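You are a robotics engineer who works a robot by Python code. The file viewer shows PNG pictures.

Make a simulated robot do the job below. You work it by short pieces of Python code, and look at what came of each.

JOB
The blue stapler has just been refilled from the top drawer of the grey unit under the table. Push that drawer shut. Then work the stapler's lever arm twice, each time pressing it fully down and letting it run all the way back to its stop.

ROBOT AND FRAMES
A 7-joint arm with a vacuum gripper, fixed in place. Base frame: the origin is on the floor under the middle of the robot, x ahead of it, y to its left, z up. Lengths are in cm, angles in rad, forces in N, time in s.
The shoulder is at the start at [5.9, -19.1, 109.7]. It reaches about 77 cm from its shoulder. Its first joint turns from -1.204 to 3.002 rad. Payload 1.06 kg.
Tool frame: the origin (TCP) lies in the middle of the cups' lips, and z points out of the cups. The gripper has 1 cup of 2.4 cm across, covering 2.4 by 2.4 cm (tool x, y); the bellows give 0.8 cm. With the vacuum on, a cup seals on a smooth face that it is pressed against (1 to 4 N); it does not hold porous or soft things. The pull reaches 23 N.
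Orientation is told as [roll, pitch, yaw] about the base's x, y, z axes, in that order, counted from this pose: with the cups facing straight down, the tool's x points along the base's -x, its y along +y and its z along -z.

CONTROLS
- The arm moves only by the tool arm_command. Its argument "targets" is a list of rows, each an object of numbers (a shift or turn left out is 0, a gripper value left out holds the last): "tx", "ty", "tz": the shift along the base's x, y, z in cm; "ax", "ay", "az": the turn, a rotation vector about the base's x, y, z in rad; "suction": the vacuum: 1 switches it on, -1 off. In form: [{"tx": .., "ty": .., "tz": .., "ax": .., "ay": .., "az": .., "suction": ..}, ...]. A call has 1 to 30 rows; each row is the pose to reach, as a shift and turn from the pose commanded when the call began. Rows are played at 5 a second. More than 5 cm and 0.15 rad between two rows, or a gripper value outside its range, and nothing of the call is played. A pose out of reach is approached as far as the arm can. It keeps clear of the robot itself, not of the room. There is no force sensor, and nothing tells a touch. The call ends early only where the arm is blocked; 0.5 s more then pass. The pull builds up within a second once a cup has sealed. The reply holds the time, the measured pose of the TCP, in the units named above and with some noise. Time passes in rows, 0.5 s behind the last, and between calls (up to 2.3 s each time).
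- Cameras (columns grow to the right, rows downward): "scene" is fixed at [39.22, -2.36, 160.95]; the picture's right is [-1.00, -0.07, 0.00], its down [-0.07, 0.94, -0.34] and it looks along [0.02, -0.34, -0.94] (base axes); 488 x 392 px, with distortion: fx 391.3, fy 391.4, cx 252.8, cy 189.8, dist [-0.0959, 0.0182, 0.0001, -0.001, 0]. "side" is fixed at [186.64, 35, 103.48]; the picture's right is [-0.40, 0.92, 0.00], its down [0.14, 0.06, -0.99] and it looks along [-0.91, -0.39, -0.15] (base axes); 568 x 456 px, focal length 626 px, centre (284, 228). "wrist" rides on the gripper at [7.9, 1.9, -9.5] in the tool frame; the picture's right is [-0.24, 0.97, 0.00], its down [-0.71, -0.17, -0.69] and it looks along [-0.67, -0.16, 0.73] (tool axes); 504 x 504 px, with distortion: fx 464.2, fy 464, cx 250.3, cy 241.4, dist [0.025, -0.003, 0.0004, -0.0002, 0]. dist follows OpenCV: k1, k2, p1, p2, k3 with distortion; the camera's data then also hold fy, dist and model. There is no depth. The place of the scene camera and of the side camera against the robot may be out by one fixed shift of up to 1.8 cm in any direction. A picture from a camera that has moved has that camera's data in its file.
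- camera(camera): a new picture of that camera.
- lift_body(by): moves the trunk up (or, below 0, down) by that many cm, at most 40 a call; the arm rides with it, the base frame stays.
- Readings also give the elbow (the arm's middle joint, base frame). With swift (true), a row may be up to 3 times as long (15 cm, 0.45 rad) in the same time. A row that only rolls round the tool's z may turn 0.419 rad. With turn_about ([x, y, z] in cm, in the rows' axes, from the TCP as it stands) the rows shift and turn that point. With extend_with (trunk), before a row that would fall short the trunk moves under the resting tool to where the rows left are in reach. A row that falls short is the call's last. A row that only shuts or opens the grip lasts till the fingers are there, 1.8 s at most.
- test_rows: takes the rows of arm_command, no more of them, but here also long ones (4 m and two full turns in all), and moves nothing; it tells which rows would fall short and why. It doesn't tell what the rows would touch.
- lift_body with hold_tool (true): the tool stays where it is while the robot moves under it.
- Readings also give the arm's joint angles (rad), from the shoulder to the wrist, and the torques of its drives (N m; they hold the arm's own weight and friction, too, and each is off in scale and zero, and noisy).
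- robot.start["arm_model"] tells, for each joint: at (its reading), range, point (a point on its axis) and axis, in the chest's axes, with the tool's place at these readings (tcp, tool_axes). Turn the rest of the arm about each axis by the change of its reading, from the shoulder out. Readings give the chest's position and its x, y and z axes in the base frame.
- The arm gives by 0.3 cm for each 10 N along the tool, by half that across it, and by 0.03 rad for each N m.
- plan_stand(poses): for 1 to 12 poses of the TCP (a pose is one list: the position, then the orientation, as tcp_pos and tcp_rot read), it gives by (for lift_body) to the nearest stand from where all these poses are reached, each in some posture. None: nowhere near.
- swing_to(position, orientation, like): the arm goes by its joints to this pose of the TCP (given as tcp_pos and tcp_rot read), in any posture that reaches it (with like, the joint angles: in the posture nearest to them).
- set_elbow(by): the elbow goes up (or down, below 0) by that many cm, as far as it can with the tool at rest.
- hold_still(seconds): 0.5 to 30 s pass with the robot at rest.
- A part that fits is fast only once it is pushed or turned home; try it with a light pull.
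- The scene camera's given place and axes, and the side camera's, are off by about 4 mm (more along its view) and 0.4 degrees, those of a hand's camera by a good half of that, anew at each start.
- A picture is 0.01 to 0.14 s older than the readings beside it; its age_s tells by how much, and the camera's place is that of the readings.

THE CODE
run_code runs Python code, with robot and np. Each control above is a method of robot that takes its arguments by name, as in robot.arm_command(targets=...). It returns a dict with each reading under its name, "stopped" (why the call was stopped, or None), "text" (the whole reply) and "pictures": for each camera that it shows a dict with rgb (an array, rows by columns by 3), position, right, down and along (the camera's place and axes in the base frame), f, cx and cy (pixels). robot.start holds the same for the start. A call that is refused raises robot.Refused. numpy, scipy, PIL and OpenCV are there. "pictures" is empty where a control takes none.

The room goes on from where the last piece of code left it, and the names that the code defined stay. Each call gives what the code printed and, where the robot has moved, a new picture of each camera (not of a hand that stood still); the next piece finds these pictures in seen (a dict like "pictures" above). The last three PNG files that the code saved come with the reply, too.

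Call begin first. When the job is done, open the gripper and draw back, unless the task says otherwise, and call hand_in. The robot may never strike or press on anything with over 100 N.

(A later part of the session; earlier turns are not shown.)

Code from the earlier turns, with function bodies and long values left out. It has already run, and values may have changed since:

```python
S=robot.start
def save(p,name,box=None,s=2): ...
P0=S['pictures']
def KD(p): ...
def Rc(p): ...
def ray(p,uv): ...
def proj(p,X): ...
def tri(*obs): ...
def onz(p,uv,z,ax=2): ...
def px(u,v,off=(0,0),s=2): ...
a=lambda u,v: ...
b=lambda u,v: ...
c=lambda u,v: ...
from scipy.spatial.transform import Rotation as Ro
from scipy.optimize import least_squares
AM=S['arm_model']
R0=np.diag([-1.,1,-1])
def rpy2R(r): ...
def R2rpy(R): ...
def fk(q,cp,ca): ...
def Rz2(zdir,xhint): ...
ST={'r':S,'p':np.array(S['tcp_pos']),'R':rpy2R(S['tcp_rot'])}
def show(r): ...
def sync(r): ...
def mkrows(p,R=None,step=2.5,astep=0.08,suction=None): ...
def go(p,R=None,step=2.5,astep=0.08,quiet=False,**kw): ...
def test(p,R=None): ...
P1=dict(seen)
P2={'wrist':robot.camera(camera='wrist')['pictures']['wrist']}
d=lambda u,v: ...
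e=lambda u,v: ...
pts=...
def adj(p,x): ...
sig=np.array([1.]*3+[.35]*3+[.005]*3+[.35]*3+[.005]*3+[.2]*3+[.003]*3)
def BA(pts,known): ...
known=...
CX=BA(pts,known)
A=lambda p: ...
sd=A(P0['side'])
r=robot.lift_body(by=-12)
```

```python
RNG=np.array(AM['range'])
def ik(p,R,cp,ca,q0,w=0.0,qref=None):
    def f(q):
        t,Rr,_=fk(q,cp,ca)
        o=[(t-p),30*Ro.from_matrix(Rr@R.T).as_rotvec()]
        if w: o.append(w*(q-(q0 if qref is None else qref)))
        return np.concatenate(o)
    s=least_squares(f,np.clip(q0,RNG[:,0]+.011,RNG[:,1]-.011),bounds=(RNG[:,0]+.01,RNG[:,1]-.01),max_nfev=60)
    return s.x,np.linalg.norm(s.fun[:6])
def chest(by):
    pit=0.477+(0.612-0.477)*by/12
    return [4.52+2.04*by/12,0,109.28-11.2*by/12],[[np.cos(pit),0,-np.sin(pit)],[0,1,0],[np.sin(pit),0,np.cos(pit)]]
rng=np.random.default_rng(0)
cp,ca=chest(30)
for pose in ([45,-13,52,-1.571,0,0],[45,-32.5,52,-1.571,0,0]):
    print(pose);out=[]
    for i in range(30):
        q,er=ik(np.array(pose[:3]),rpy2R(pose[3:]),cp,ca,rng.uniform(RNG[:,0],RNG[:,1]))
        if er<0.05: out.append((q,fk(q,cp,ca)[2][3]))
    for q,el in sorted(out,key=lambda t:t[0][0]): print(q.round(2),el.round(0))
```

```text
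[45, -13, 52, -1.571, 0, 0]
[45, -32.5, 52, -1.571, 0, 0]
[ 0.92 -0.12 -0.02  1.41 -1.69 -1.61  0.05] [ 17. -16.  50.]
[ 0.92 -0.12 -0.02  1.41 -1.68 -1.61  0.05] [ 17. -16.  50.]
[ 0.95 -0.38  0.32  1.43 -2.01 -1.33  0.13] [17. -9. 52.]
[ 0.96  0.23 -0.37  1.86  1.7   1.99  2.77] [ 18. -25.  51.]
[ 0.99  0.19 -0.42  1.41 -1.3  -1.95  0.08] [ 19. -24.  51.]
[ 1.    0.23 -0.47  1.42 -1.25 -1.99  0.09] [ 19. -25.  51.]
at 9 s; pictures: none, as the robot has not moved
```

```python
def margin(q): return np.minimum(q-RNG[:,0],RNG[:,1]-q)
def ikm(p,R,cp,ca,q0):
    # IK that keeps off the limits
    def f(q):
        t,Rr,_=fk(q,cp,ca);m=margin(q)
        return np.concatenate([(t-p),30*Ro.from_matrix(Rr@R.T).as_rotvec(),0.15*np.maximum(0,0.6-m),0.005*(q-q0)])
    s=least_squares(f,np.clip(q0,RNG[:,0]+.011,RNG[:,1]-.011),bounds=(RNG[:,0]+.01,RNG[:,1]-.01),max_nfev=80)
    return s.x,np.linalg.norm(s.fun[:6])
for by in (24,30,35):
  cp,ca=chest(by)
  for (ax_,dn) in ((0.2,0.1),(0.3,0.2),(0.4,0.3),(0.45,0.1)):
    R=Rz2([np.sin(ax_)*np.cos(dn),-np.cos(ax_)*np.cos(dn),-np.sin(dn)],[-1,0,0])
    q=np.array([0.95,-0.2,0.1,1.4,-1.8,-1.5,0.1]);print(by,ax_,dn)
    for y in (-33,-13):
        q,er=ikm(np.array([45,y,53]),R,cp,ca,q);print('   ',y,q.round(2),round(er,2),margin(q).min().round(2),fk(q,cp,ca)[2][3].round(0))
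```

```text
24 0.2 0.1
    -33 [ 0.78  0.04 -0.2   1.42 -1.43 -1.55  0.15] 0.0 0.44 [ 14. -20.  55.]
    -13 [ 0.9  -0.32 -0.4   1.07 -1.64 -1.85  0.28] 0.0 0.08 [17. -9. 58.]
24 0.3 0.2
    -33 [ 0.73  0.09 -0.25  1.55 -1.29 -1.51  0.11] 0.0 0.5 [ 12. -21.  55.]
    -13 [ 0.85 -0.27 -0.49  1.22 -1.52 -1.79  0.24] 0.0 0.13 [ 15. -10.  57.]
24 0.4 0.3
    -33 [ 0.68  0.14 -0.27  1.68 -1.15 -1.46  0.08] 0.0 0.54 [ 11. -23.  55.]
    -13 [ 0.81 -0.21 -0.56  1.37 -1.41 -1.74  0.21] 0.0 0.19 [ 14. -11.  57.]
24 0.45 0.1
    -33 [ 0.66  0.19 -0.3   1.58 -1.33 -1.41  0.17] 0.0 0.59 [ 10. -24.  56.]
    -13 [ 0.79 -0.18 -0.57  1.27 -1.58 -1.7   0.23] 0.0 0.22 [ 14. -12.  56.]
30 0.2 0.1
    -33 [ 0.83  0.03 -0.18  1.64 -1.44 -1.56 -0.06] 0.0 0.43 [ 14. -20.  50.]
    -13 [ 0.93 -0.33 -0.43  1.31 -1.71 -1.85  0.07] 0.0 0.07 [17. -8. 52.]
30 0.3 0.2
    -33 [ 0.79  0.07 -0.22  1.76 -1.3  -1.53 -0.1 ] 0.0 0.47 [ 13. -21.  50.]
    -13 [ 0.89 -0.29 -0.51  1.44 -1.6  -1.8   0.03] 0.0 0.11 [16. -9. 52.]
30 0.4 0.3
    -33 [ 0.75  0.1  -0.23  1.87 -1.16 -1.5  -0.13] 0.0 0.5 [ 12. -22.  50.]
    -13 [ 0.86 -0.25 -0.56  1.56 -1.48 -1.76  0.01] 0.0 0.15 [ 15. -10.  51.]
30 0.45 0.1
    -33 [ 0.7   0.18 -0.27  1.8  -1.32 -1.43 -0.04] 0.0 0.58 [ 10. -24.  50.]
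    -13 [ 0.83 -0.19 -0.58  1.49 -1.63 -1.71  0.02] 0.0 0.21 [ 14. -12.  51.]
35 0.2 0.1
    -33 [ 0.9   0.02 -0.17  1.79 -1.45 -1.58 -0.23] 0.0 0.42 [ 15. -19.  45.]
    -13 [ 0.99 -0.34 -0.46  1.46 -1.76 -1.86 -0.11] 0.0 0.06 [18. -8. 48.]
35 0.3 0.2
    -33 [ 0.87  0.04 -0.2   1.91 -1.31 -1.56 -0.28] 0.0 0.45 [ 15. -20.  45.]
    -13 [ 0.95 -0.31 -0.52  1.58 -1.65 -1.82 -0.14] 0.0 0.09 [17. -8. 47.]
35 0.4 0.3
    -33 [ 0.85  0.06 -0.21  2.01 -1.17 -1.54 -0.31] 0.0 0.46 [ 14. -20.  45.]
    -13 [ 0.93 -0.29 -0.57  1.69 -1.54 -1.79 -0.15] 0.0 0.12 [16. -9. 47.]
35 0.45 0.1
    -33 [ 0.77  0.16 -0.25  1.95 -1.31 -1.45 -0.22] 0.0 0.56 [ 12. -23.  45.]
    -13 [ 0.9  -0.21 -0.6   1.64 -1.66 -1.72 -0.15] 0.0 0.19 [ 15. -11.  46.]
at 9 s; pictures: none, as the robot has not moved
```

```python
def boxd(p,lo,hi): return np.linalg.norm(np.maximum(0,np.maximum(np.array(lo)-p,p-np.array(hi))),axis=-1)
OB={'table':([27,-110,68],[160,-29,75]),'leg':([30,-40,0],[38,-32,70]),'unit':([39,-80,0],[81,-32,60]),'drawer':([39,-32,45],[81,-13,57.2])}
def body(q,cp,ca):
    t,R,P=fk(q,cp,ca)
    segs=[(P[1],P[3]),(P[3],P[5]),(P[5],t-6*R[:,2])]
    return np.concatenate([np.linspace(u,v,8) for u,v in segs]+[[t+R@np.array([7.9,1.9,-9.5])],[t]]),t,P
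def simswing(q0,q1,cp,ca,n=11):
    for f in np.linspace(0,1,n):
        q=np.array(q0)*(1-f)+np.array(q1)*f
        B,t,P=body(q,cp,ca)
        print(round(f,1),'tcp',t.round(0),'elb',P[3].round(0),'wr',P[5].round(0),{k:round(float(boxd(B,*v).min())) for k,v in OB.items()})
r=ST['r'];cp,ca=r['chest position'],r['chest axes'];qn=np.array(r['joint angles'])
RP=Rz2([np.sin(.4)*np.cos(.3),-np.cos(.4)*np.cos(.3),-np.sin(.3)],[-1,0,0])
print(R2rpy(RP))
for name,R,q0 in (('cam -x',RP,[0.85,-0.2,-0.5,1.4,-1.4,-1.7,0.2]),('cam up flip',Rz2(RP[:,2],[0,0,1]),[0.85,-0.2,-0.5,1.4,1.7,1.7,-1.5]),('cam up flip',Rz2(RP[:,2],[0,0,1]),[0.85,-0.2,-0.5,1.4,1.7,1.7,1.5])):
    q,er=ikm(np.array([42,-12,80]),R,cp,ca,np.array(q0));print(name,q.round(2),er)
    simswing(qn,q,cp,ca)
```

```text
[-1.2686027  -0.11872128  0.36309331]
cam -x [ 0.77 -0.35 -0.59  1.73 -1.58 -1.83 -0.31] 0.0005570086444906267
0.0 tcp [ 35. -12.  83.] elb [ 27. -36. 113.] wr [ 35. -12. 101.] {'table': 19, 'leg': 24, 'unit': 31, 'drawer': 26}
0.1 tcp [ 42. -14.  85.] elb [ 22. -43. 110.] wr [ 37. -20. 102.] {'table': 18, 'leg': 23, 'unit': 30, 'drawer': 28}
0.2 tcp [ 47. -19.  88.] elb [ 17. -47. 105.] wr [ 37. -28. 100.] {'table': 16, 'leg': 24, 'unit': 30, 'drawer': 30}
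0.3 tcp [ 50. -25.  90.] elb [ 12. -49.  98.] wr [ 35. -34.  96.] {'table': 15, 'leg': 23, 'unit': 30, 'drawer': 32}
0.4 tcp [ 51. -32.  90.] elb [  8. -49.  90.] wr [ 34. -37.  90.] {'table': 15, 'leg': 20, 'unit': 30, 'drawer': 33}
0.5 tcp [ 51. -36.  88.] elb [  6. -46.  82.] wr [ 33. -36.  84.] {'table': 8, 'leg': 13, 'unit': 24, 'drawer': 27}
0.6 tcp [ 49. -38.  84.] elb [  6. -40.  75.] wr [ 33. -32.  78.] {'table': 2, 'leg': 8, 'unit': 19, 'drawer': 22}
0.7 tcp [ 48. -35.  80.] elb [  8. -33.  70.] wr [ 34. -25.  74.] {'table': 1, 'leg': 7, 'unit': 16, 'drawer': 18}
0.8 tcp [ 46. -30.  77.] elb [ 10. -25.  67.] wr [ 35. -15.  74.] {'table': 2, 'leg': 10, 'unit': 17, 'drawer': 17}
0.9 tcp [ 45. -21.  77.] elb [ 13. -16.  67.] wr [36. -5. 78.] {'table': 8, 'leg': 14, 'unit': 20, 'drawer': 20}
1.0 tcp [ 42. -12.  80.] elb [15. -7. 70.] wr [35.  4. 85.] {'table': 18, 'leg': 23, 'unit': 28, 'drawer': 23}
cam up flip [ 0.73 -0.33 -0.62  2.18  1.43  1.82  0.72] 0.00047831841404478265
0.0 tcp [ 35. -12.  83.] elb [ 27. -36. 113.] wr [ 35. -12. 101.] {'table': 19, 'leg': 24, 'unit': 31, 'drawer': 26}
0.1 tcp [ 33. -15.  85.] elb [ 22. -43. 110.] wr [ 37. -20. 103.] {'table': 17, 'leg': 23, 'unit': 31, 'drawer': 29}
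0.2 tcp [ 30. -17.  89.] elb [ 17. -47. 105.] wr [ 37. -27. 102.] {'table': 18, 'leg': 24, 'unit': 34, 'drawer': 33}
0.3 tcp [ 29. -18.  93.] elb [ 12. -49.  98.] wr [ 36. -34.  99.] {'table': 21, 'leg': 26, 'unit': 37, 'drawer': 37}
0.4 tcp [ 29. -21.  96.] elb [  8. -49.  90.] wr [ 34. -38.  94.] {'table': 18, 'leg': 23, 'unit': 34, 'drawer': 37}
0.5 tcp [ 29. -26.  98.] elb [  6. -46.  82.] wr [ 34. -39.  87.] {'table': 10, 'leg': 16, 'unit': 27, 'drawer': 31}
0.6 tcp [ 29. -30.  97.] elb [  6. -40.  75.] wr [ 34. -35.  80.] {'table': 4, 'leg': 9, 'unit': 20, 'drawer': 23}
0.7 tcp [ 31. -33.  92.] elb [  7. -33.  70.] wr [ 35. -28.  75.] {'table': 0, 'leg': 5, 'unit': 16, 'drawer': 18}
0.8 tcp [ 34. -31.  85.] elb [  9. -25.  67.] wr [ 36. -17.  73.] {'table': 6, 'leg': 12, 'unit': 20, 'drawer': 16}
0.9 tcp [ 39. -24.  80.] elb [ 12. -16.  67.] wr [37. -6. 77.] {'table': 7, 'leg': 13, 'unit': 22, 'drawer': 20}
1.0 tcp [ 42. -12.  80.] elb [14. -8. 69.] wr [35.  4. 85.] {'table': 18, 'leg': 23, 'unit': 28, 'drawer': 23}
cam up flip [ 0.73 -0.33 -0.62  2.18  1.43  1.82  0.72] 0.0004800190829027624
0.0 tcp [ 35. -12.  83.] elb [ 27. -36. 113.] wr [ 35. -12. 101.] {'table': 19, 'leg': 24, 'unit': 31, 'drawer': 26}
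0.1 tcp [ 33. -15.  85.] elb [ 22. -43. 110.] wr [ 37. -20. 103.] {'table': 17, 'leg': 23, 'unit': 31, 'drawer': 29}
0.2 tcp [ 30. -17.  89.] elb [ 17. -47. 105.] wr [ 37. -27. 102.] {'table': 18, 'leg': 24, 'unit': 34, 'drawer': 33}
0.3 tcp [ 29. -18.  93.] elb [ 12. -49.  98.] wr [ 36. -34.  99.] {'table': 21, 'leg': 26, 'unit': 37, 'drawer': 37}
0.4 tcp [ 29. -21.  96.] elb [  8. -49.  90.] wr [ 34. -38.  94.] {'table': 18, 'leg': 23, 'unit': 34, 'drawer': 37}
0.5 tcp [ 29. -26.  98.] elb [  6. -46.  82.] wr [ 34. -39.  87.] {'table': 10, 'leg': 16, 'unit': 27, 'drawer': 31}
0.6 tcp [ 29. -30.  97.] elb [  6. -40.  75.] wr [ 34. -35.  80.] {'table': 4, 'leg': 9, 'unit': 20, 'drawer': 23}
0.7 tcp [ 31. -33.  92.] elb [  7. -33.  70.] wr [ 35. -28.  75.] {'table': 0, 'leg': 5, 'unit': 16, 'drawer': 18}
0.8 tcp [ 34. -31.  85.] elb [  9. -25.  67.] wr [ 36. -17.  73.] {'table': 6, 'leg': 12, 'unit': 20, 'drawer': 16}
0.9 tcp [ 39. -24.  80.] elb [ 12. -16.  67.] wr [37. -6. 77.] {'table': 7, 'leg': 13, 'unit': 22, 'drawer': 20}
1.0 tcp [ 42. -12.  80.] elb [14. -8. 69.] wr [35.  4. 85.] {'table': 18, 'leg': 23, 'unit': 28, 'drawer': 23}
at 9 s; pictures: none, as the robot has not moved
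```

```python
r=robot.lift_body(by=21);sync(r);show(r)
cp,ca=r['chest position'],r['chest axes'];qn=np.array(r['joint angles'])
for p in ([42,-18,103],[40,-22,105]):
    q,er=ikm(np.array(p),RP,cp,ca,np.array([0.85,-0.2,-0.5,1.4,-1.4,-1.7,0.2]));print(p,q.round(2),er)
    simswing(qn,q,cp,ca)
```

```text
t 12.2 pos [35.09, -11.94, 103.71] rot [0.0, -0.002, -0.002] stop None 
 q [-0.599, 2.559, 0.717, 1.922, -1.07, 1.061, -2.199] 
 tq [12.12, 0.93, 4.67, -2.04, 0.6, 0.09, 0.04] elbow [23.05, -34.19, 134.51] chest [0.48, -0.05, 118.86] [0.973, 0.0, -0.2306] [-47.0, 2.2]
[42, -18, 103] [ 0.57 -0.23 -0.45  1.69 -1.4  -1.78 -0.37] 0.000449692065514279
0.0 tcp [ 35. -12. 104.] elb [ 23. -34. 134.] wr [ 35. -12. 122.] {'table': 33, 'leg': 39, 'unit': 48, 'drawer': 47}
0.1 tcp [ 42. -17. 107.] elb [ 18. -41. 133.] wr [ 36. -22. 124.] {'table': 34, 'leg': 40, 'unit': 50, 'drawer': 50}
0.2 tcp [ 46. -23. 111.] elb [ 12. -46. 128.] wr [ 35. -30. 123.] {'table': 36, 'leg': 43, 'unit': 52, 'drawer': 54}
0.3 tcp [ 49. -30. 114.] elb [  7. -49. 122.] wr [ 33. -37. 120.] {'table': 39, 'leg': 45, 'unit': 54, 'drawer': 57}
0.4 tcp [ 49. -37. 114.] elb [  4. -49. 114.] wr [ 31. -41. 115.] {'table': 39, 'leg': 45, 'unit': 54, 'drawer': 58}
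0.5 tcp [ 47. -42. 113.] elb [  2. -47. 106.] wr [ 30. -41. 109.] {'table': 33, 'leg': 39, 'unit': 49, 'drawer': 53}
0.6 tcp [ 46. -44. 109.] elb [  3. -43.  99.] wr [ 30. -37. 103.] {'table': 27, 'leg': 33, 'unit': 44, 'drawer': 47}
0.7 tcp [ 45. -42. 105.] elb [  5. -36.  93.] wr [ 32. -31.  99.] {'table': 23, 'leg': 28, 'unit': 40, 'drawer': 43}
0.8 tcp [ 44. -37. 102.] elb [  8. -28.  90.] wr [ 34. -22.  99.] {'table': 21, 'leg': 27, 'unit': 39, 'drawer': 41}
0.9 tcp [ 44. -28. 101.] elb [ 12. -20.  90.] wr [ 36. -12. 102.] {'table': 23, 'leg': 29, 'unit': 41, 'drawer': 41}
1.0 tcp [ 42. -18. 103.] elb [ 15. -11.  92.] wr [ 35.  -2. 108.] {'table': 28, 'leg': 34, 'unit': 45, 'drawer': 42}
[40, -22, 105] [ 0.54 -0.19 -0.39  1.87 -1.38 -1.75 -0.51] 0.0004099609232477895
0.0 tcp [ 35. -12. 104.] elb [ 23. -34. 134.] wr [ 35. -12. 122.] {'table': 33, 'leg': 39, 'unit': 48, 'drawer': 47}
0.1 tcp [ 41. -16. 107.] elb [ 18. -41. 133.] wr [ 36. -21. 124.] {'table': 34, 'leg': 40, 'unit': 50, 'drawer': 50}
0.2 tcp [ 45. -21. 111.] elb [ 12. -46. 129.] wr [ 34. -29. 123.] {'table': 36, 'leg': 43, 'unit': 52, 'drawer': 53}
0.3 tcp [ 47. -28. 114.] elb [  8. -49. 122.] wr [ 32. -35. 120.] {'table': 39, 'leg': 45, 'unit': 54, 'drawer': 57}
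0.4 tcp [ 48. -34. 116.] elb [  4. -49. 115.] wr [ 30. -39. 116.] {'table': 41, 'leg': 46, 'unit': 56, 'drawer': 58}
0.5 tcp [ 47. -39. 115.] elb [  2. -47. 107.] wr [ 29. -39. 110.] {'table': 35, 'leg': 40, 'unit': 51, 'drawer': 55}
0.6 tcp [ 45. -42. 113.] elb [  3. -43. 100.] wr [ 29. -36. 105.] {'table': 29, 'leg': 35, 'unit': 47, 'drawer': 49}
0.7 tcp [ 43. -41. 109.] elb [  5. -37.  94.] wr [ 30. -30. 102.] {'table': 25, 'leg': 31, 'unit': 43, 'drawer': 46}
0.8 tcp [ 42. -37. 106.] elb [  8. -29.  90.] wr [ 32. -23. 102.] {'table': 22, 'leg': 28, 'unit': 41, 'drawer': 43}
0.9 tcp [ 42. -31. 104.] elb [ 11. -21.  89.] wr [ 34. -14. 105.] {'table': 23, 'leg': 29, 'unit': 42, 'drawer': 42}
1.0 tcp [ 40. -22. 105.] elb [ 14. -13.  91.] wr [ 33.  -6. 110.] {'table': 27, 'leg': 33, 'unit': 44, 'drawer': 42}
at 12 s; pictures: scene, wrist, side
```

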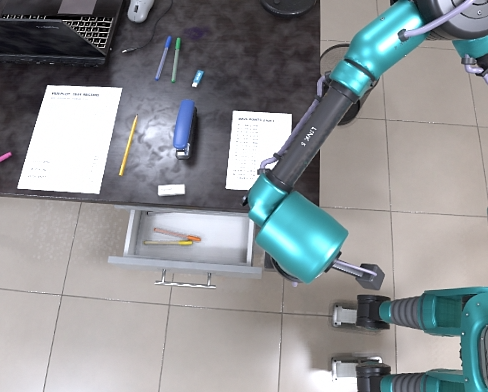

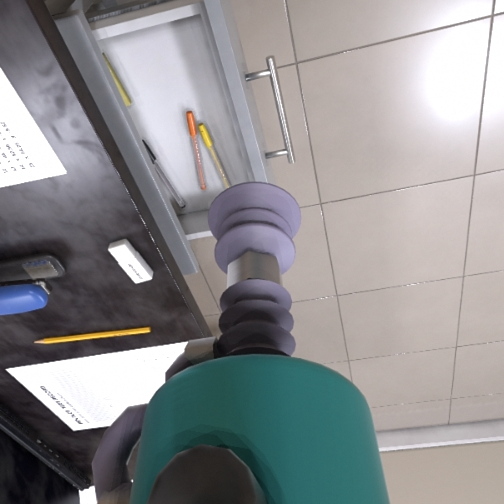

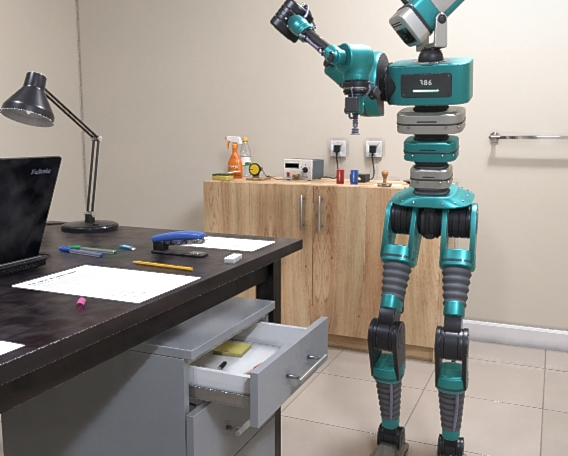

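```python
p=[41,-28,106]
q,er=ikm(np.array(p),RP,cp,ca,np.array([0.55,-0.1,-0.3,1.8,-1.4,-1.7,-0.4]));print(q.round(2),er);simswing(qn,q,cp,ca,6)
try:
    r=robot.swing_to(position=p,orientation=[float(v) for v in R2rpy(RP)],like=[float(v) for v in q]);sync(r);show(r)
except robot.Refused as ex: print('refused',ex)
```

```text
[ 0.58 -0.09 -0.27  1.92 -1.26 -1.68 -0.58] 0.00032255789511653196
0.0 tcp [ 35. -12. 104.] elb [ 23. -34. 134.] wr [ 35. -12. 122.] {'table': 33, 'leg': 39, 'unit': 48, 'drawer': 47}
0.2 tcp [ 45. -20. 112.] elb [ 13. -46. 129.] wr [ 34. -28. 124.] {'table': 38, 'leg': 44, 'unit': 53, 'drawer': 55}
0.4 tcp [ 48. -33. 119.] elb [  5. -49. 116.] wr [ 30. -38. 119.] {'table': 43, 'leg': 48, 'unit': 59, 'drawer': 62}
0.6 tcp [ 45. -42. 118.] elb [  3. -44. 101.] wr [ 29. -37. 109.] {'table': 32, 'leg': 38, 'unit': 50, 'drawer': 53}
0.8 tcp [ 42. -41. 110.] elb [  8. -32.  91.] wr [ 32. -27. 105.] {'table': 24, 'leg': 30, 'unit': 43, 'drawer': 45}
1.0 tcp [ 41. -28. 106.] elb [ 15. -16.  91.] wr [ 34. -12. 111.] {'table': 24, 'leg': 31, 'unit': 42, 'drawer': 41}
t 17.5 pos [40.89, -27.98, 106.1] rot [-1.267, -0.116, 0.36] stop None 
 q [2.344, 0.531, -2.546, 2.33, 1.091, -1.997, 1.419] 
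 tq [11.59, -1.24, 3.89, -0.61, -0.41, -0.51, -0.03] elbow [26.71, -32.84, 129.77] chest [0.46, -0.0, 118.88] [0.9722, 0.0, -0.2342] [-47.0, 2.2]
at 17 s; pictures: scene, wrist, side
```

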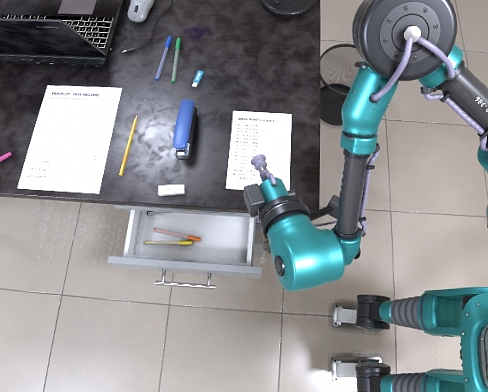

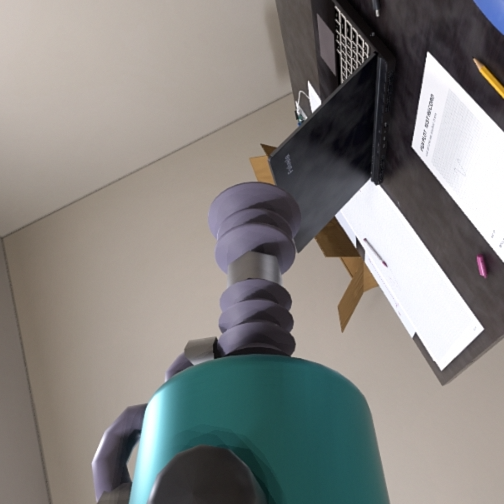

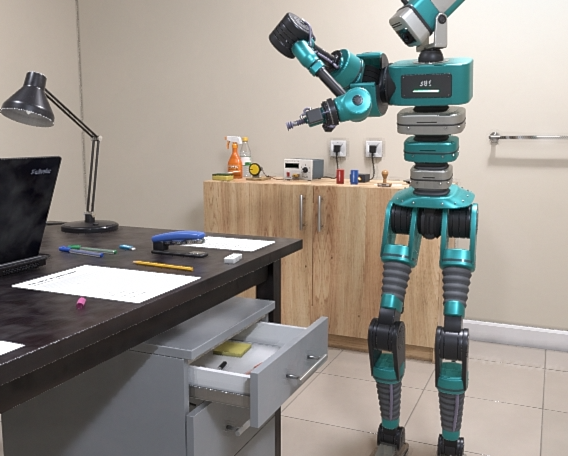

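```python
print(r['text'])
zf=np.array([0.8,-0.45,-0.4]);zf/=np.linalg.norm(zf)
z0=ST['R'][:,2];rv=np.cross(z0,zf);rv=rv/np.linalg.norm(rv)*np.arccos(z0@zf)
RF=Ro.from_rotvec(rv).as_matrix()@ST['R']
pf=np.array([37,-16,111])+18.3*zf;print(pf)
test(pf,RF)
r=go(pf,RF)
```

```text
clock: 17.5
tcp_pos: [40.89, -27.98, 106.1]
tcp_rot: [-1.267, -0.116, 0.36]
joint angles: [2.344, 0.531, -2.546, 2.33, 1.091, -1.997, 1.419]
joint torques: [11.59, -1.24, 3.89, -0.61, -0.41, -0.51, -0.03]
elbow: [26.71, -32.84, 129.77]
trunk travel left (down, up): [-47.0, 2.2]
chest position: [0.46, -0.0, 118.88]
chest axes: [[0.9722, 0.0, -0.2342], [0.0, 1.0, -0.0002], [0.2342, 0.0002, 0.9722]]
[ 51.62173424 -24.22472551 103.68913288]
every row is in reach
t 19.5 pos [51.78, -24.25, 103.63] rot [-1.135, -0.327, 0.911] stop None 
 q [2.072, 0.777, -2.379, 2.096, 0.323, -1.501, 1.012] 
 tq [12.84, -0.98, 4.96, -0.08, -0.68, -0.19, 0.04] elbow [24.77, -38.86, 123.12] chest [0.04, -0.0, 119.23] [0.9759, 0.0, -0.2183] [-47.0, 2.2]
at 19 s; pictures: scene, wrist, side
```

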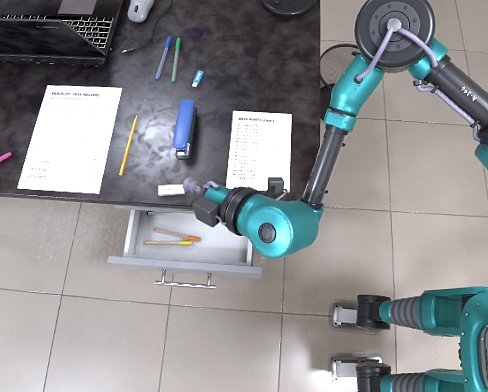

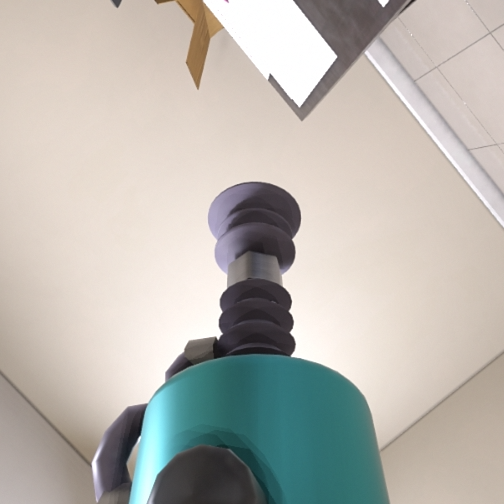

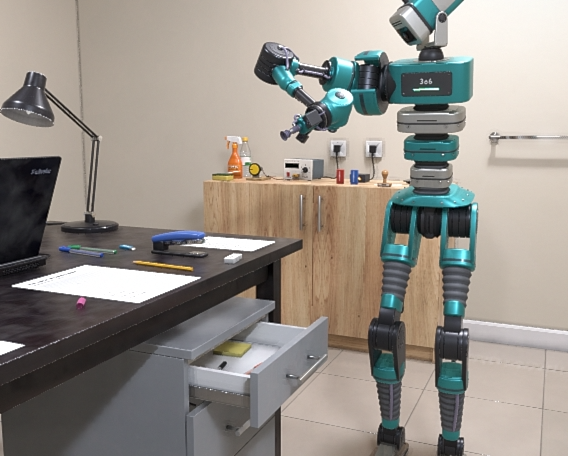

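```python
try:
    r=robot.set_elbow(by=-28);sync(r);show(r);print(r['text'])
except robot.Refused as ex: print('refused',ex)
```

```text
t 21.9 pos [51.73, -24.3, 103.62] rot [-1.139, -0.33, 0.914] stop None 
 q [0.744, 0.443, -0.651, 1.948, -0.379, -1.567, -0.147] 
 tq [11.56, 1.84, 3.24, 3.61, -0.75, 0.32, 0.05] elbow [18.03, -30.62, 95.54] chest [0.15, -0.09, 119.15] [0.9752, 0.0, -0.2213] [-47.0, 2.2]
clock: 21.9
tcp_pos: [51.73, -24.3, 103.62]
tcp_rot: [-1.139, -0.33, 0.914]
joint angles: [0.744, 0.443, -0.651, 1.948, -0.379, -1.567, -0.147]
joint torques: [11.56, 1.84, 3.24, 3.61, -0.75, 0.32, 0.05]
elbow: [18.03, -30.62, 95.54]
trunk travel left (down, up): [-47.0, 2.2]
chest position: [0.15, -0.09, 119.15]
chest axes: [[0.9752, 0.0, -0.2213], [0.0, 1.0, 0.0002], [0.2213, -0.0002, 0.9752]]
at 22 s; pictures: scene, wrist, side
```

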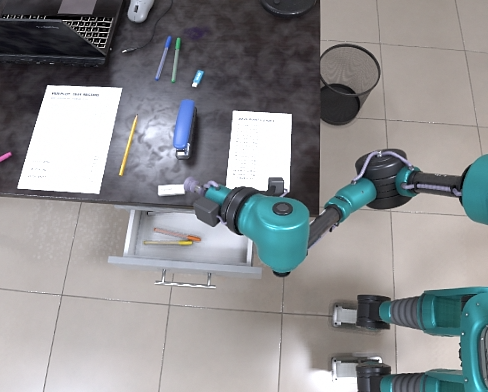

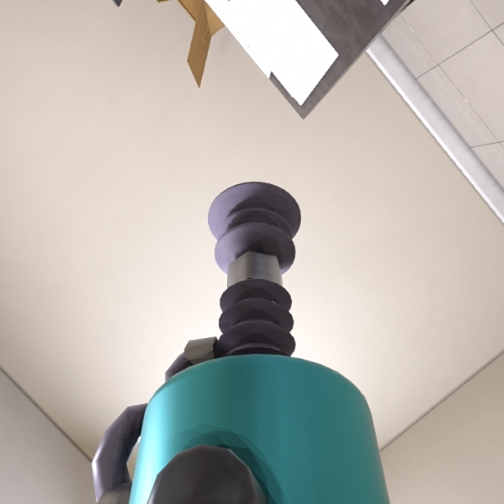

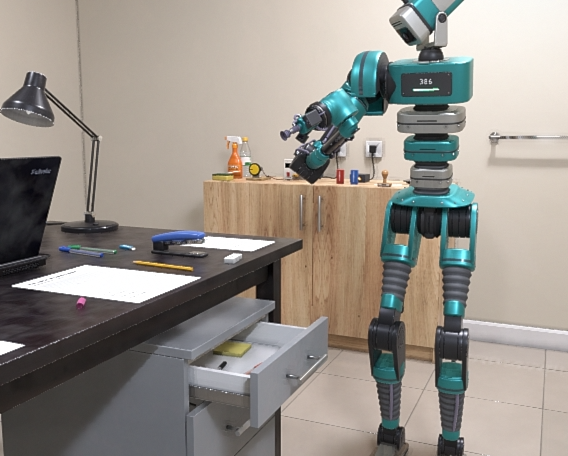

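```python
RP=Rz2([np.sin(.4)*np.cos(.3),-np.cos(.4)*np.cos(.3),-np.sin(.3)],[0,0,1])
cp,ca=r['chest position'],r['chest axes']
print(ikm(np.array([45,-13,88]),RP,cp,ca,np.array(r['joint angles'])))
test([45,-13,88],RP)
test([45,-13,88],Rz2(RP[:,2],[-1,0,0]))
```

```text
(array([ 0.56706923, -0.21213579, -0.5776353 ,  1.11770717, -1.23695415,
       -1.75555248, -1.45803773]), np.float64(0.00043562481154268675))
every row is in reach
every row is in reach
at 22 s; pictures: scene, wrist, side
```

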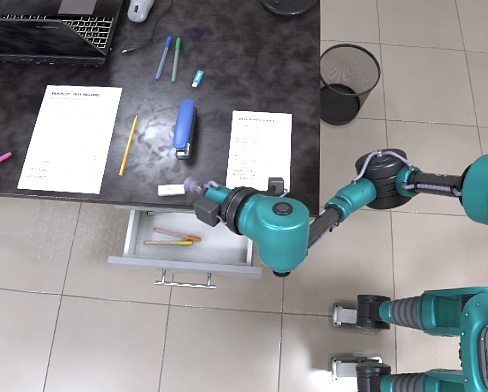

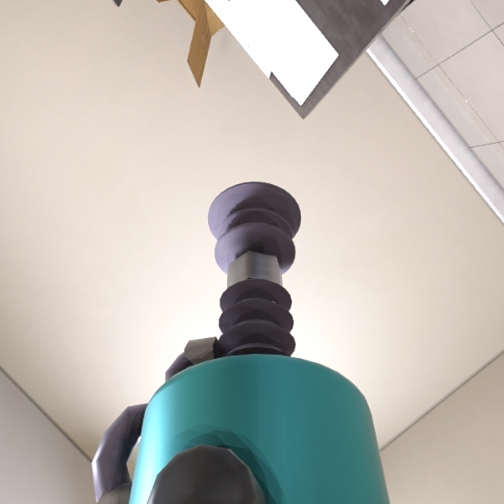

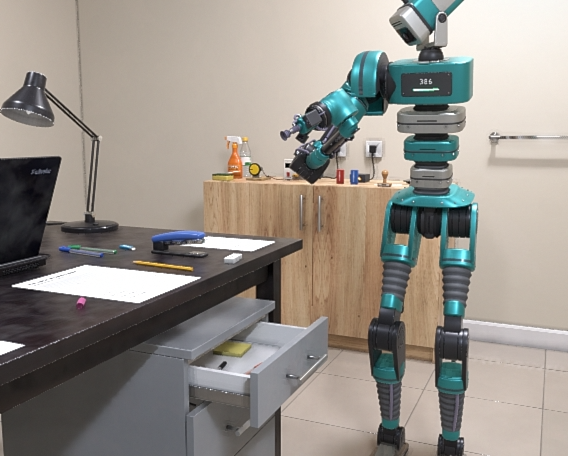

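```python
def clear(r):
    B,t,P=body(r['joint angles'],r['chest position'],r['chest axes'])
    print(' clear',{k:round(float(boxd(B,*v).min()),1) for k,v in OB.items()},'wrist',P[5].round(1))
r=go([45,-13,92],RP);clear(r)
if r['elbow'][1]>-22 and not r['stopped']:
    r=robot.lift_body(by=-15);sync(r);show(r);clear(r)
```

```text
t 26.9 pos [45.01, -12.97, 92.05] rot [-0.018, 1.276, 1.955] stop None 
 q [0.625, -0.15, -0.682, 1.244, -1.145, -1.878, -1.555] 
 tq [10.63, -4.23, 0.46, 5.26, -0.58, 0.03, 0.07] elbow [15.72, -12.68, 92.41] chest [0.17, -0.08, 119.13] [0.975, 0.0, -0.2221] [-47.0, 2.2]
 clear {'table': 23.3, 'leg': 29.9, 'unit': 37.2, 'drawer': 34.8} wrist [38.2  3.1 97.3]
t 29.2 pos [45.08, -13.01, 76.97] rot [0.004, 1.273, 1.972] stop None 
 q [0.749, -0.236, -0.567, 1.457, -1.395, -1.805, -1.689] 
 tq [7.64, -4.93, -0.38, 4.75, -0.57, 0.19, 0.04] elbow [15.3, -10.57, 74.77] chest [5.38, 0.01, 103.7] [0.8509, 0.0, -0.5253] [-32.0, 17.2]
 clear {'table': 16.2, 'leg': 21.5, 'unit': 25.6, 'drawer': 19.9} wrist [38.2  3.2 82.5]
at 29 s; pictures: scene, wrist, side
```

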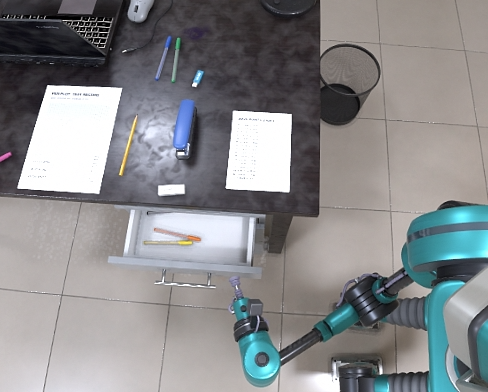

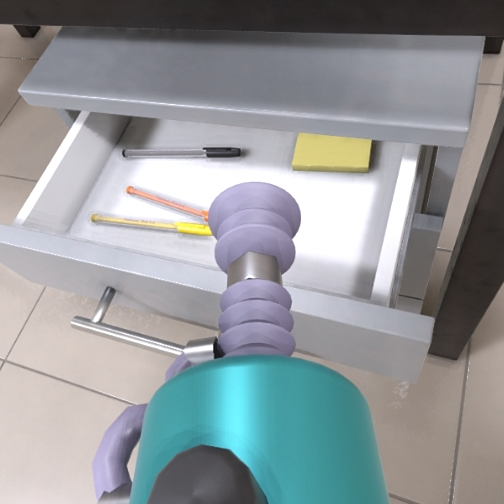

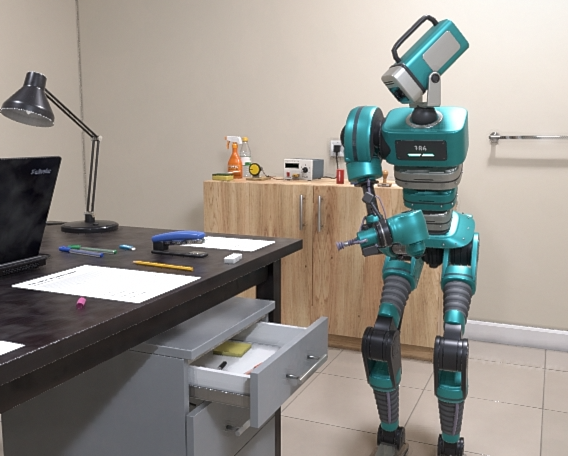

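```python
P3=dict(seen)
r=robot.lift_body(by=-16);sync(r);show(r);clear(r)
def testpath(ps,R):
    rv=Ro.from_matrix(R@ST['R'].T).as_rotvec()
    print(robot.test_rows(targets=[dict(zip(('tx','ty','tz','ax','ay','az'),map(float,list(np.array(p)-ST['p'])+list(rv)))) for p in ps])['text'])
testpath([[45.5,-13,52],[45.5,-20,52],[45.5,-27,52],[45.5,-34,52]],RP)
```

```text
t 31.8 pos [45.04, -12.96, 61.21] rot [-0.003, 1.271, 1.964] stop None 
 q [0.731, -0.346, -0.468, 1.567, -1.588, -1.667, -1.716] 
 tq [5.73, -5.82, -1.51, 4.66, -0.65, 0.12, 0.06] elbow [13.6, -7.62, 59.11] chest [8.97, 0.02, 88.11] [0.7561, 0.0, -0.6545] [-16.0, 33.2]
 clear {'table': 17.5, 'leg': 20.3, 'unit': 19.1, 'drawer': 3.9} wrist [38.2  3.2 66.4]
every row is in reach
at 32 s; pictures: scene, wrist, side
```

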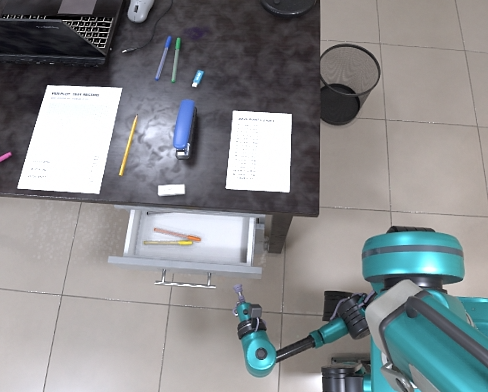

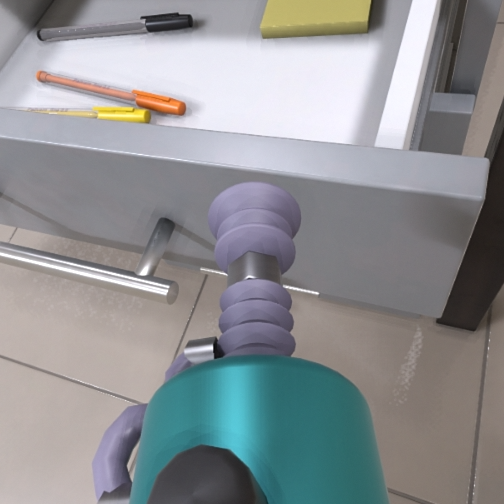

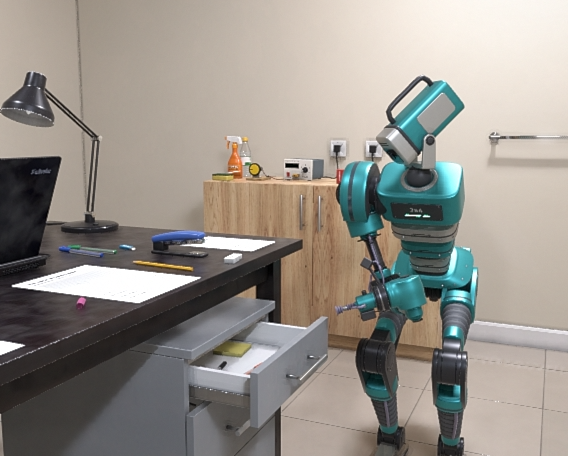

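```python
P4=dict(seen)
save(P4['wrist'],'a.png',(130,200,380,350),4)
save(P4['wrist'],'b.png',None,2)
save(P3['wrist'],'c.png',None,2)
w=A(P4['wrist'])
print(onz(w,(201,269),0),onz(w,(319,293),0),onz(w,(201,269),-17.1,1),onz(w,(319,293),-17.1,1))
print(proj(w,[[39.4,-17.14,57.16],[51.54,-13.2,51.7],[39.4,-17.14,45.8]]))
```

```text
[ 76.24 -34.14   0.  ] [ 54.59 -34.45   0.  ] [ 53.58 -17.1   45.51] [ 45.69 -17.1   45.81]
[[472.20194774 201.07683482]
 [170.55791793 293.65792891]
 [433.25631385 317.39194943]]
at 32 s; pictures: a.png, b.png, c.png
```

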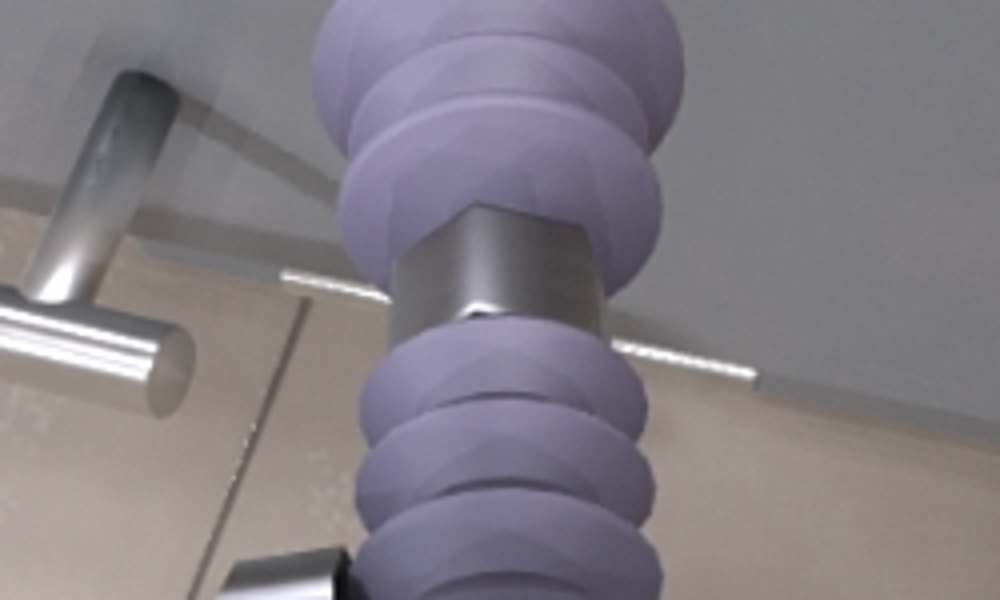

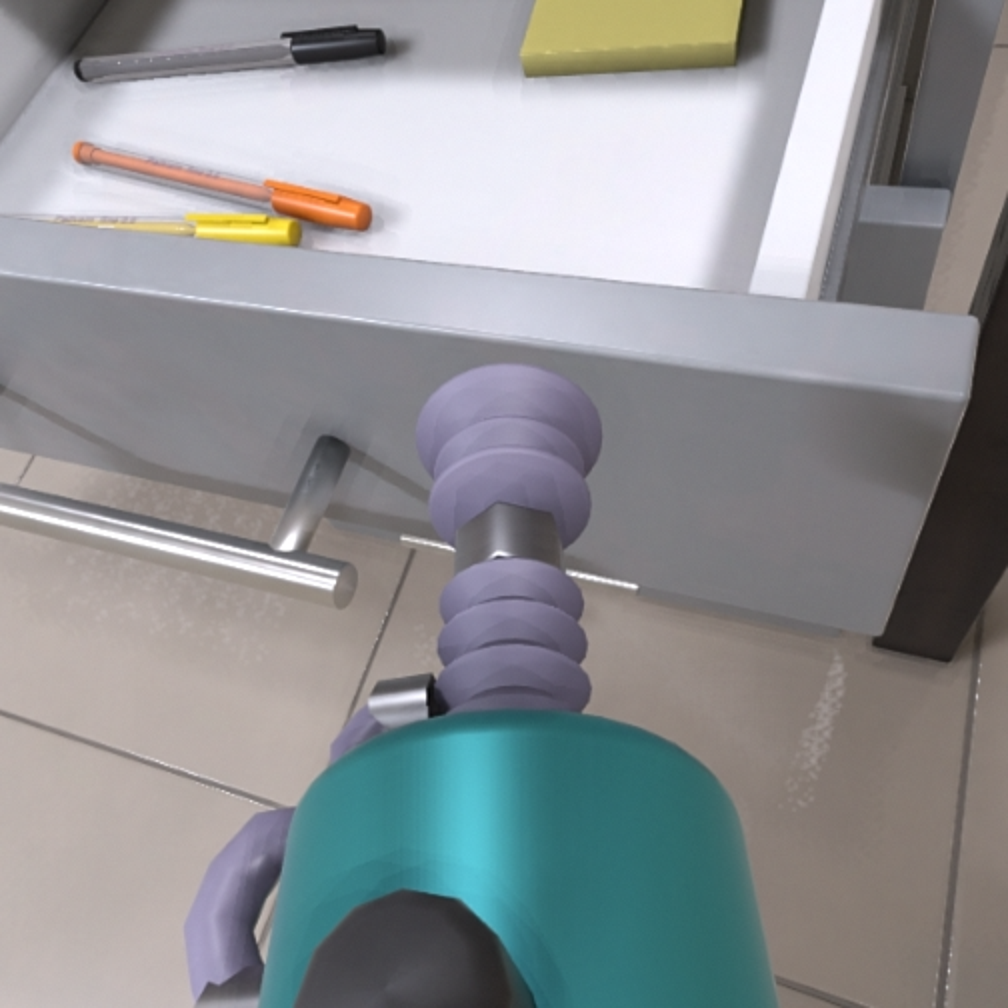

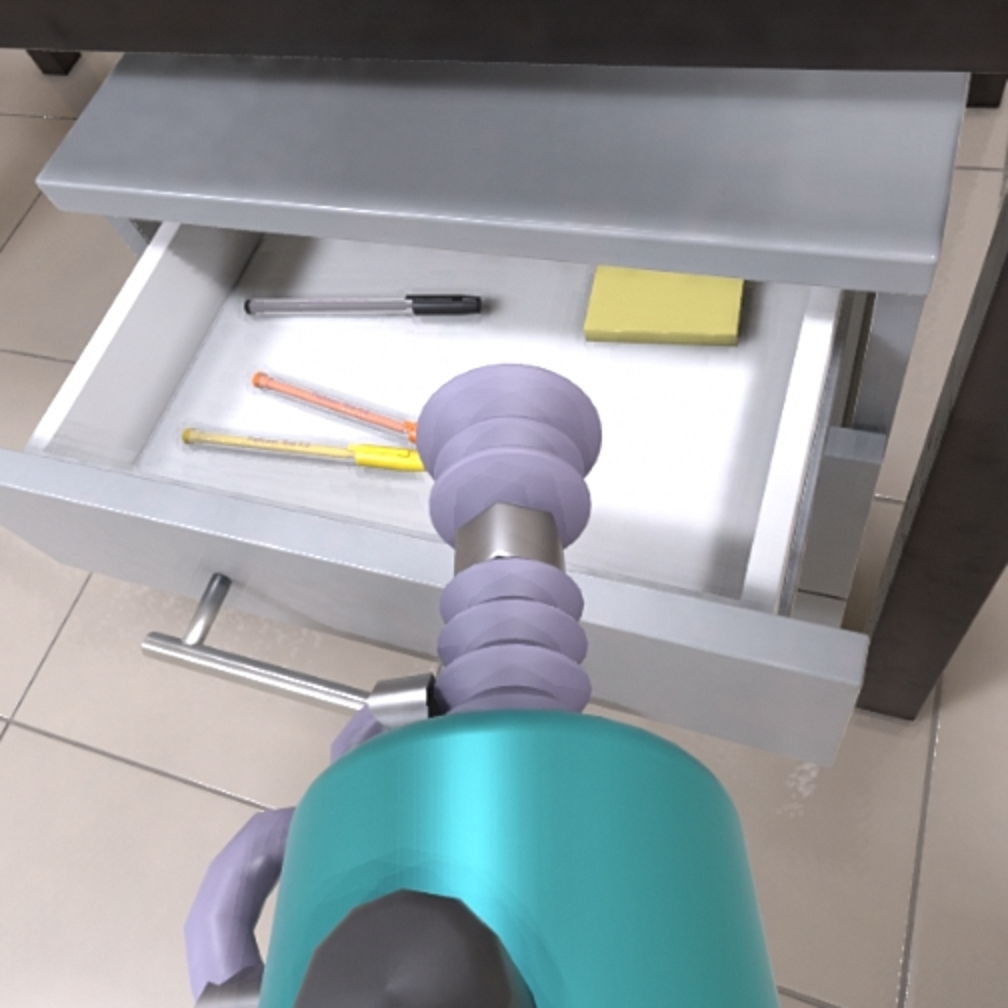

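```python
RP2=Rz2([np.sin(.3)*np.cos(.15),-np.cos(.3)*np.cos(.15),-np.sin(.15)],[0,0,1])
testpath([[46,-14.5,52],[46,-20,52],[46,-27,52],[46,-34,52]],RP2)
r=go([46,-14.5,52],RP2,step=1.5);clear(r)
```

```text
every row is in reach
t 33.7 pos [46.04, -14.55, 51.8] rot [-0.012, 1.42, 1.859] stop None 
 q [0.815, -0.26, -0.428, 1.124, -1.573, -1.735, -1.299] 
 tq [6.9, -5.5, -0.57, 4.7, -0.65, -0.2, 0.08] elbow [16.06, -10.28, 58.12] chest [8.96, 0.1, 87.92] [0.7557, 0.0, -0.655] [-16.0, 33.2]
 clear {'table': 19.8, 'leg': 19.2, 'unit': 17.6, 'drawer': 0.0} wrist [40.5  2.9 54.5]
at 34 s; pictures: scene, wrist, side
```

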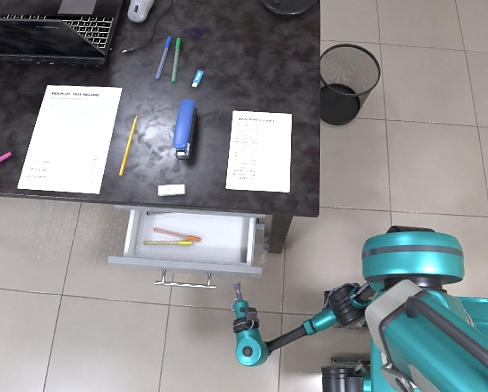

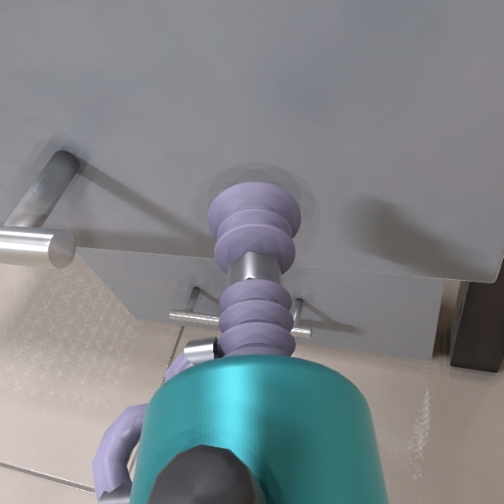

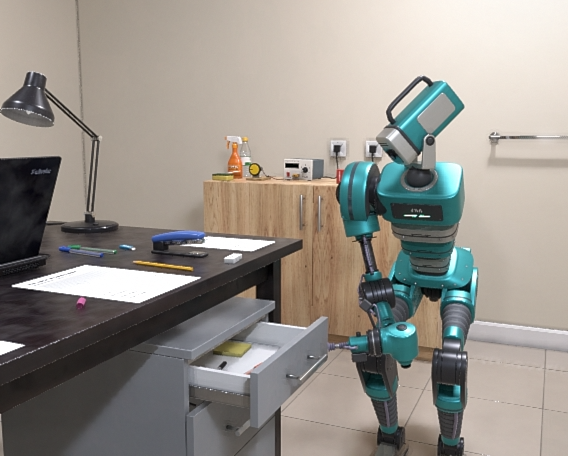

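```python
r=go([46,-24,52],RP2,step=0.6);clear(r)
```

```text
t 37.3 pos [46.19, -23.72, 51.67] rot [-0.003, 1.422, 1.87] stop None 
 q [0.749, -0.087, -0.342, 1.319, -1.484, -1.597, -1.374] 
 tq [7.16, -0.99, 1.31, 5.16, -0.64, -0.39, 0.02] elbow [14.27, -15.63, 56.74] chest [8.97, 0.12, 87.92] [0.7556, -0.0001, -0.655] [-16.0, 33.2]
 clear {'table': 14.5, 'leg': 11.6, 'unit': 8.4, 'drawer': 0.0} wrist [40.6 -6.3 54.5]
at 37 s; pictures: scene, wrist, side
```

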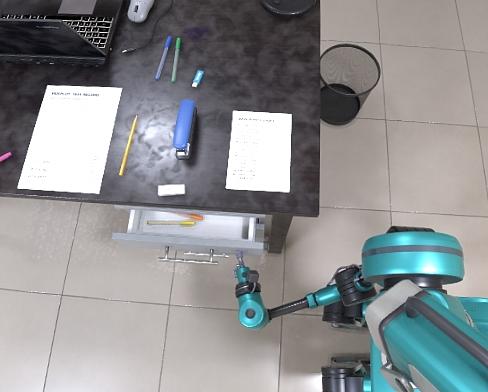

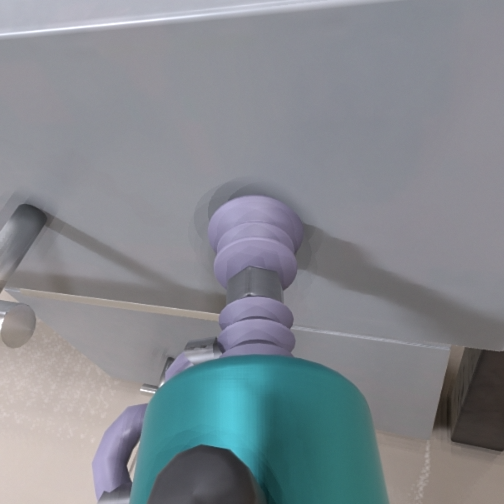

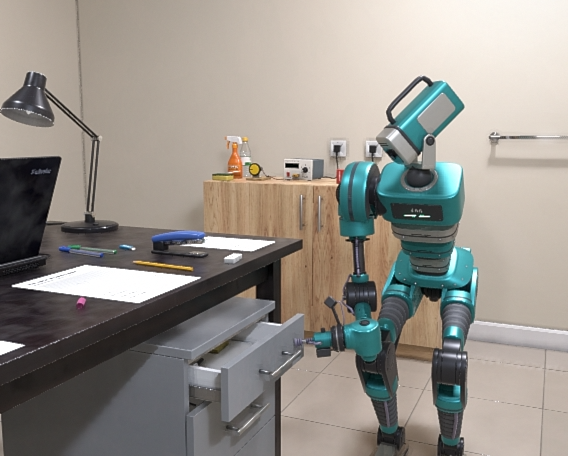

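```python
save(seen['side'],'a.png',(170,330,270,430),8)
r=go([46,-31,52],RP2,step=0.6);clear(r)
ps=robot.camera(camera='side')['pictures']['side']
save(ps,'b.png',(170,330,270,430),8)
```

```text
t 40.1 pos [45.88, -30.95, 51.81] rot [-0.006, 1.421, 1.866] stop None 
 q [0.712, 0.038, -0.253, 1.403, -1.395, -1.492, -1.401] 
 tq [6.06, -0.21, 0.59, 5.42, -0.53, 0.03, -0.01] elbow [13.33, -19.59, 56.61] chest [8.96, 0.1, 87.93] [0.7557, 0.0, -0.6549] [-16.0, 33.2]
 clear {'table': 8.9, 'leg': 7.9, 'unit': 1.2, 'drawer': 0.0} wrist [ 40.5 -13.6  54.4]
at 40 s; pictures: scene, wrist, side, a.png, b.png
```

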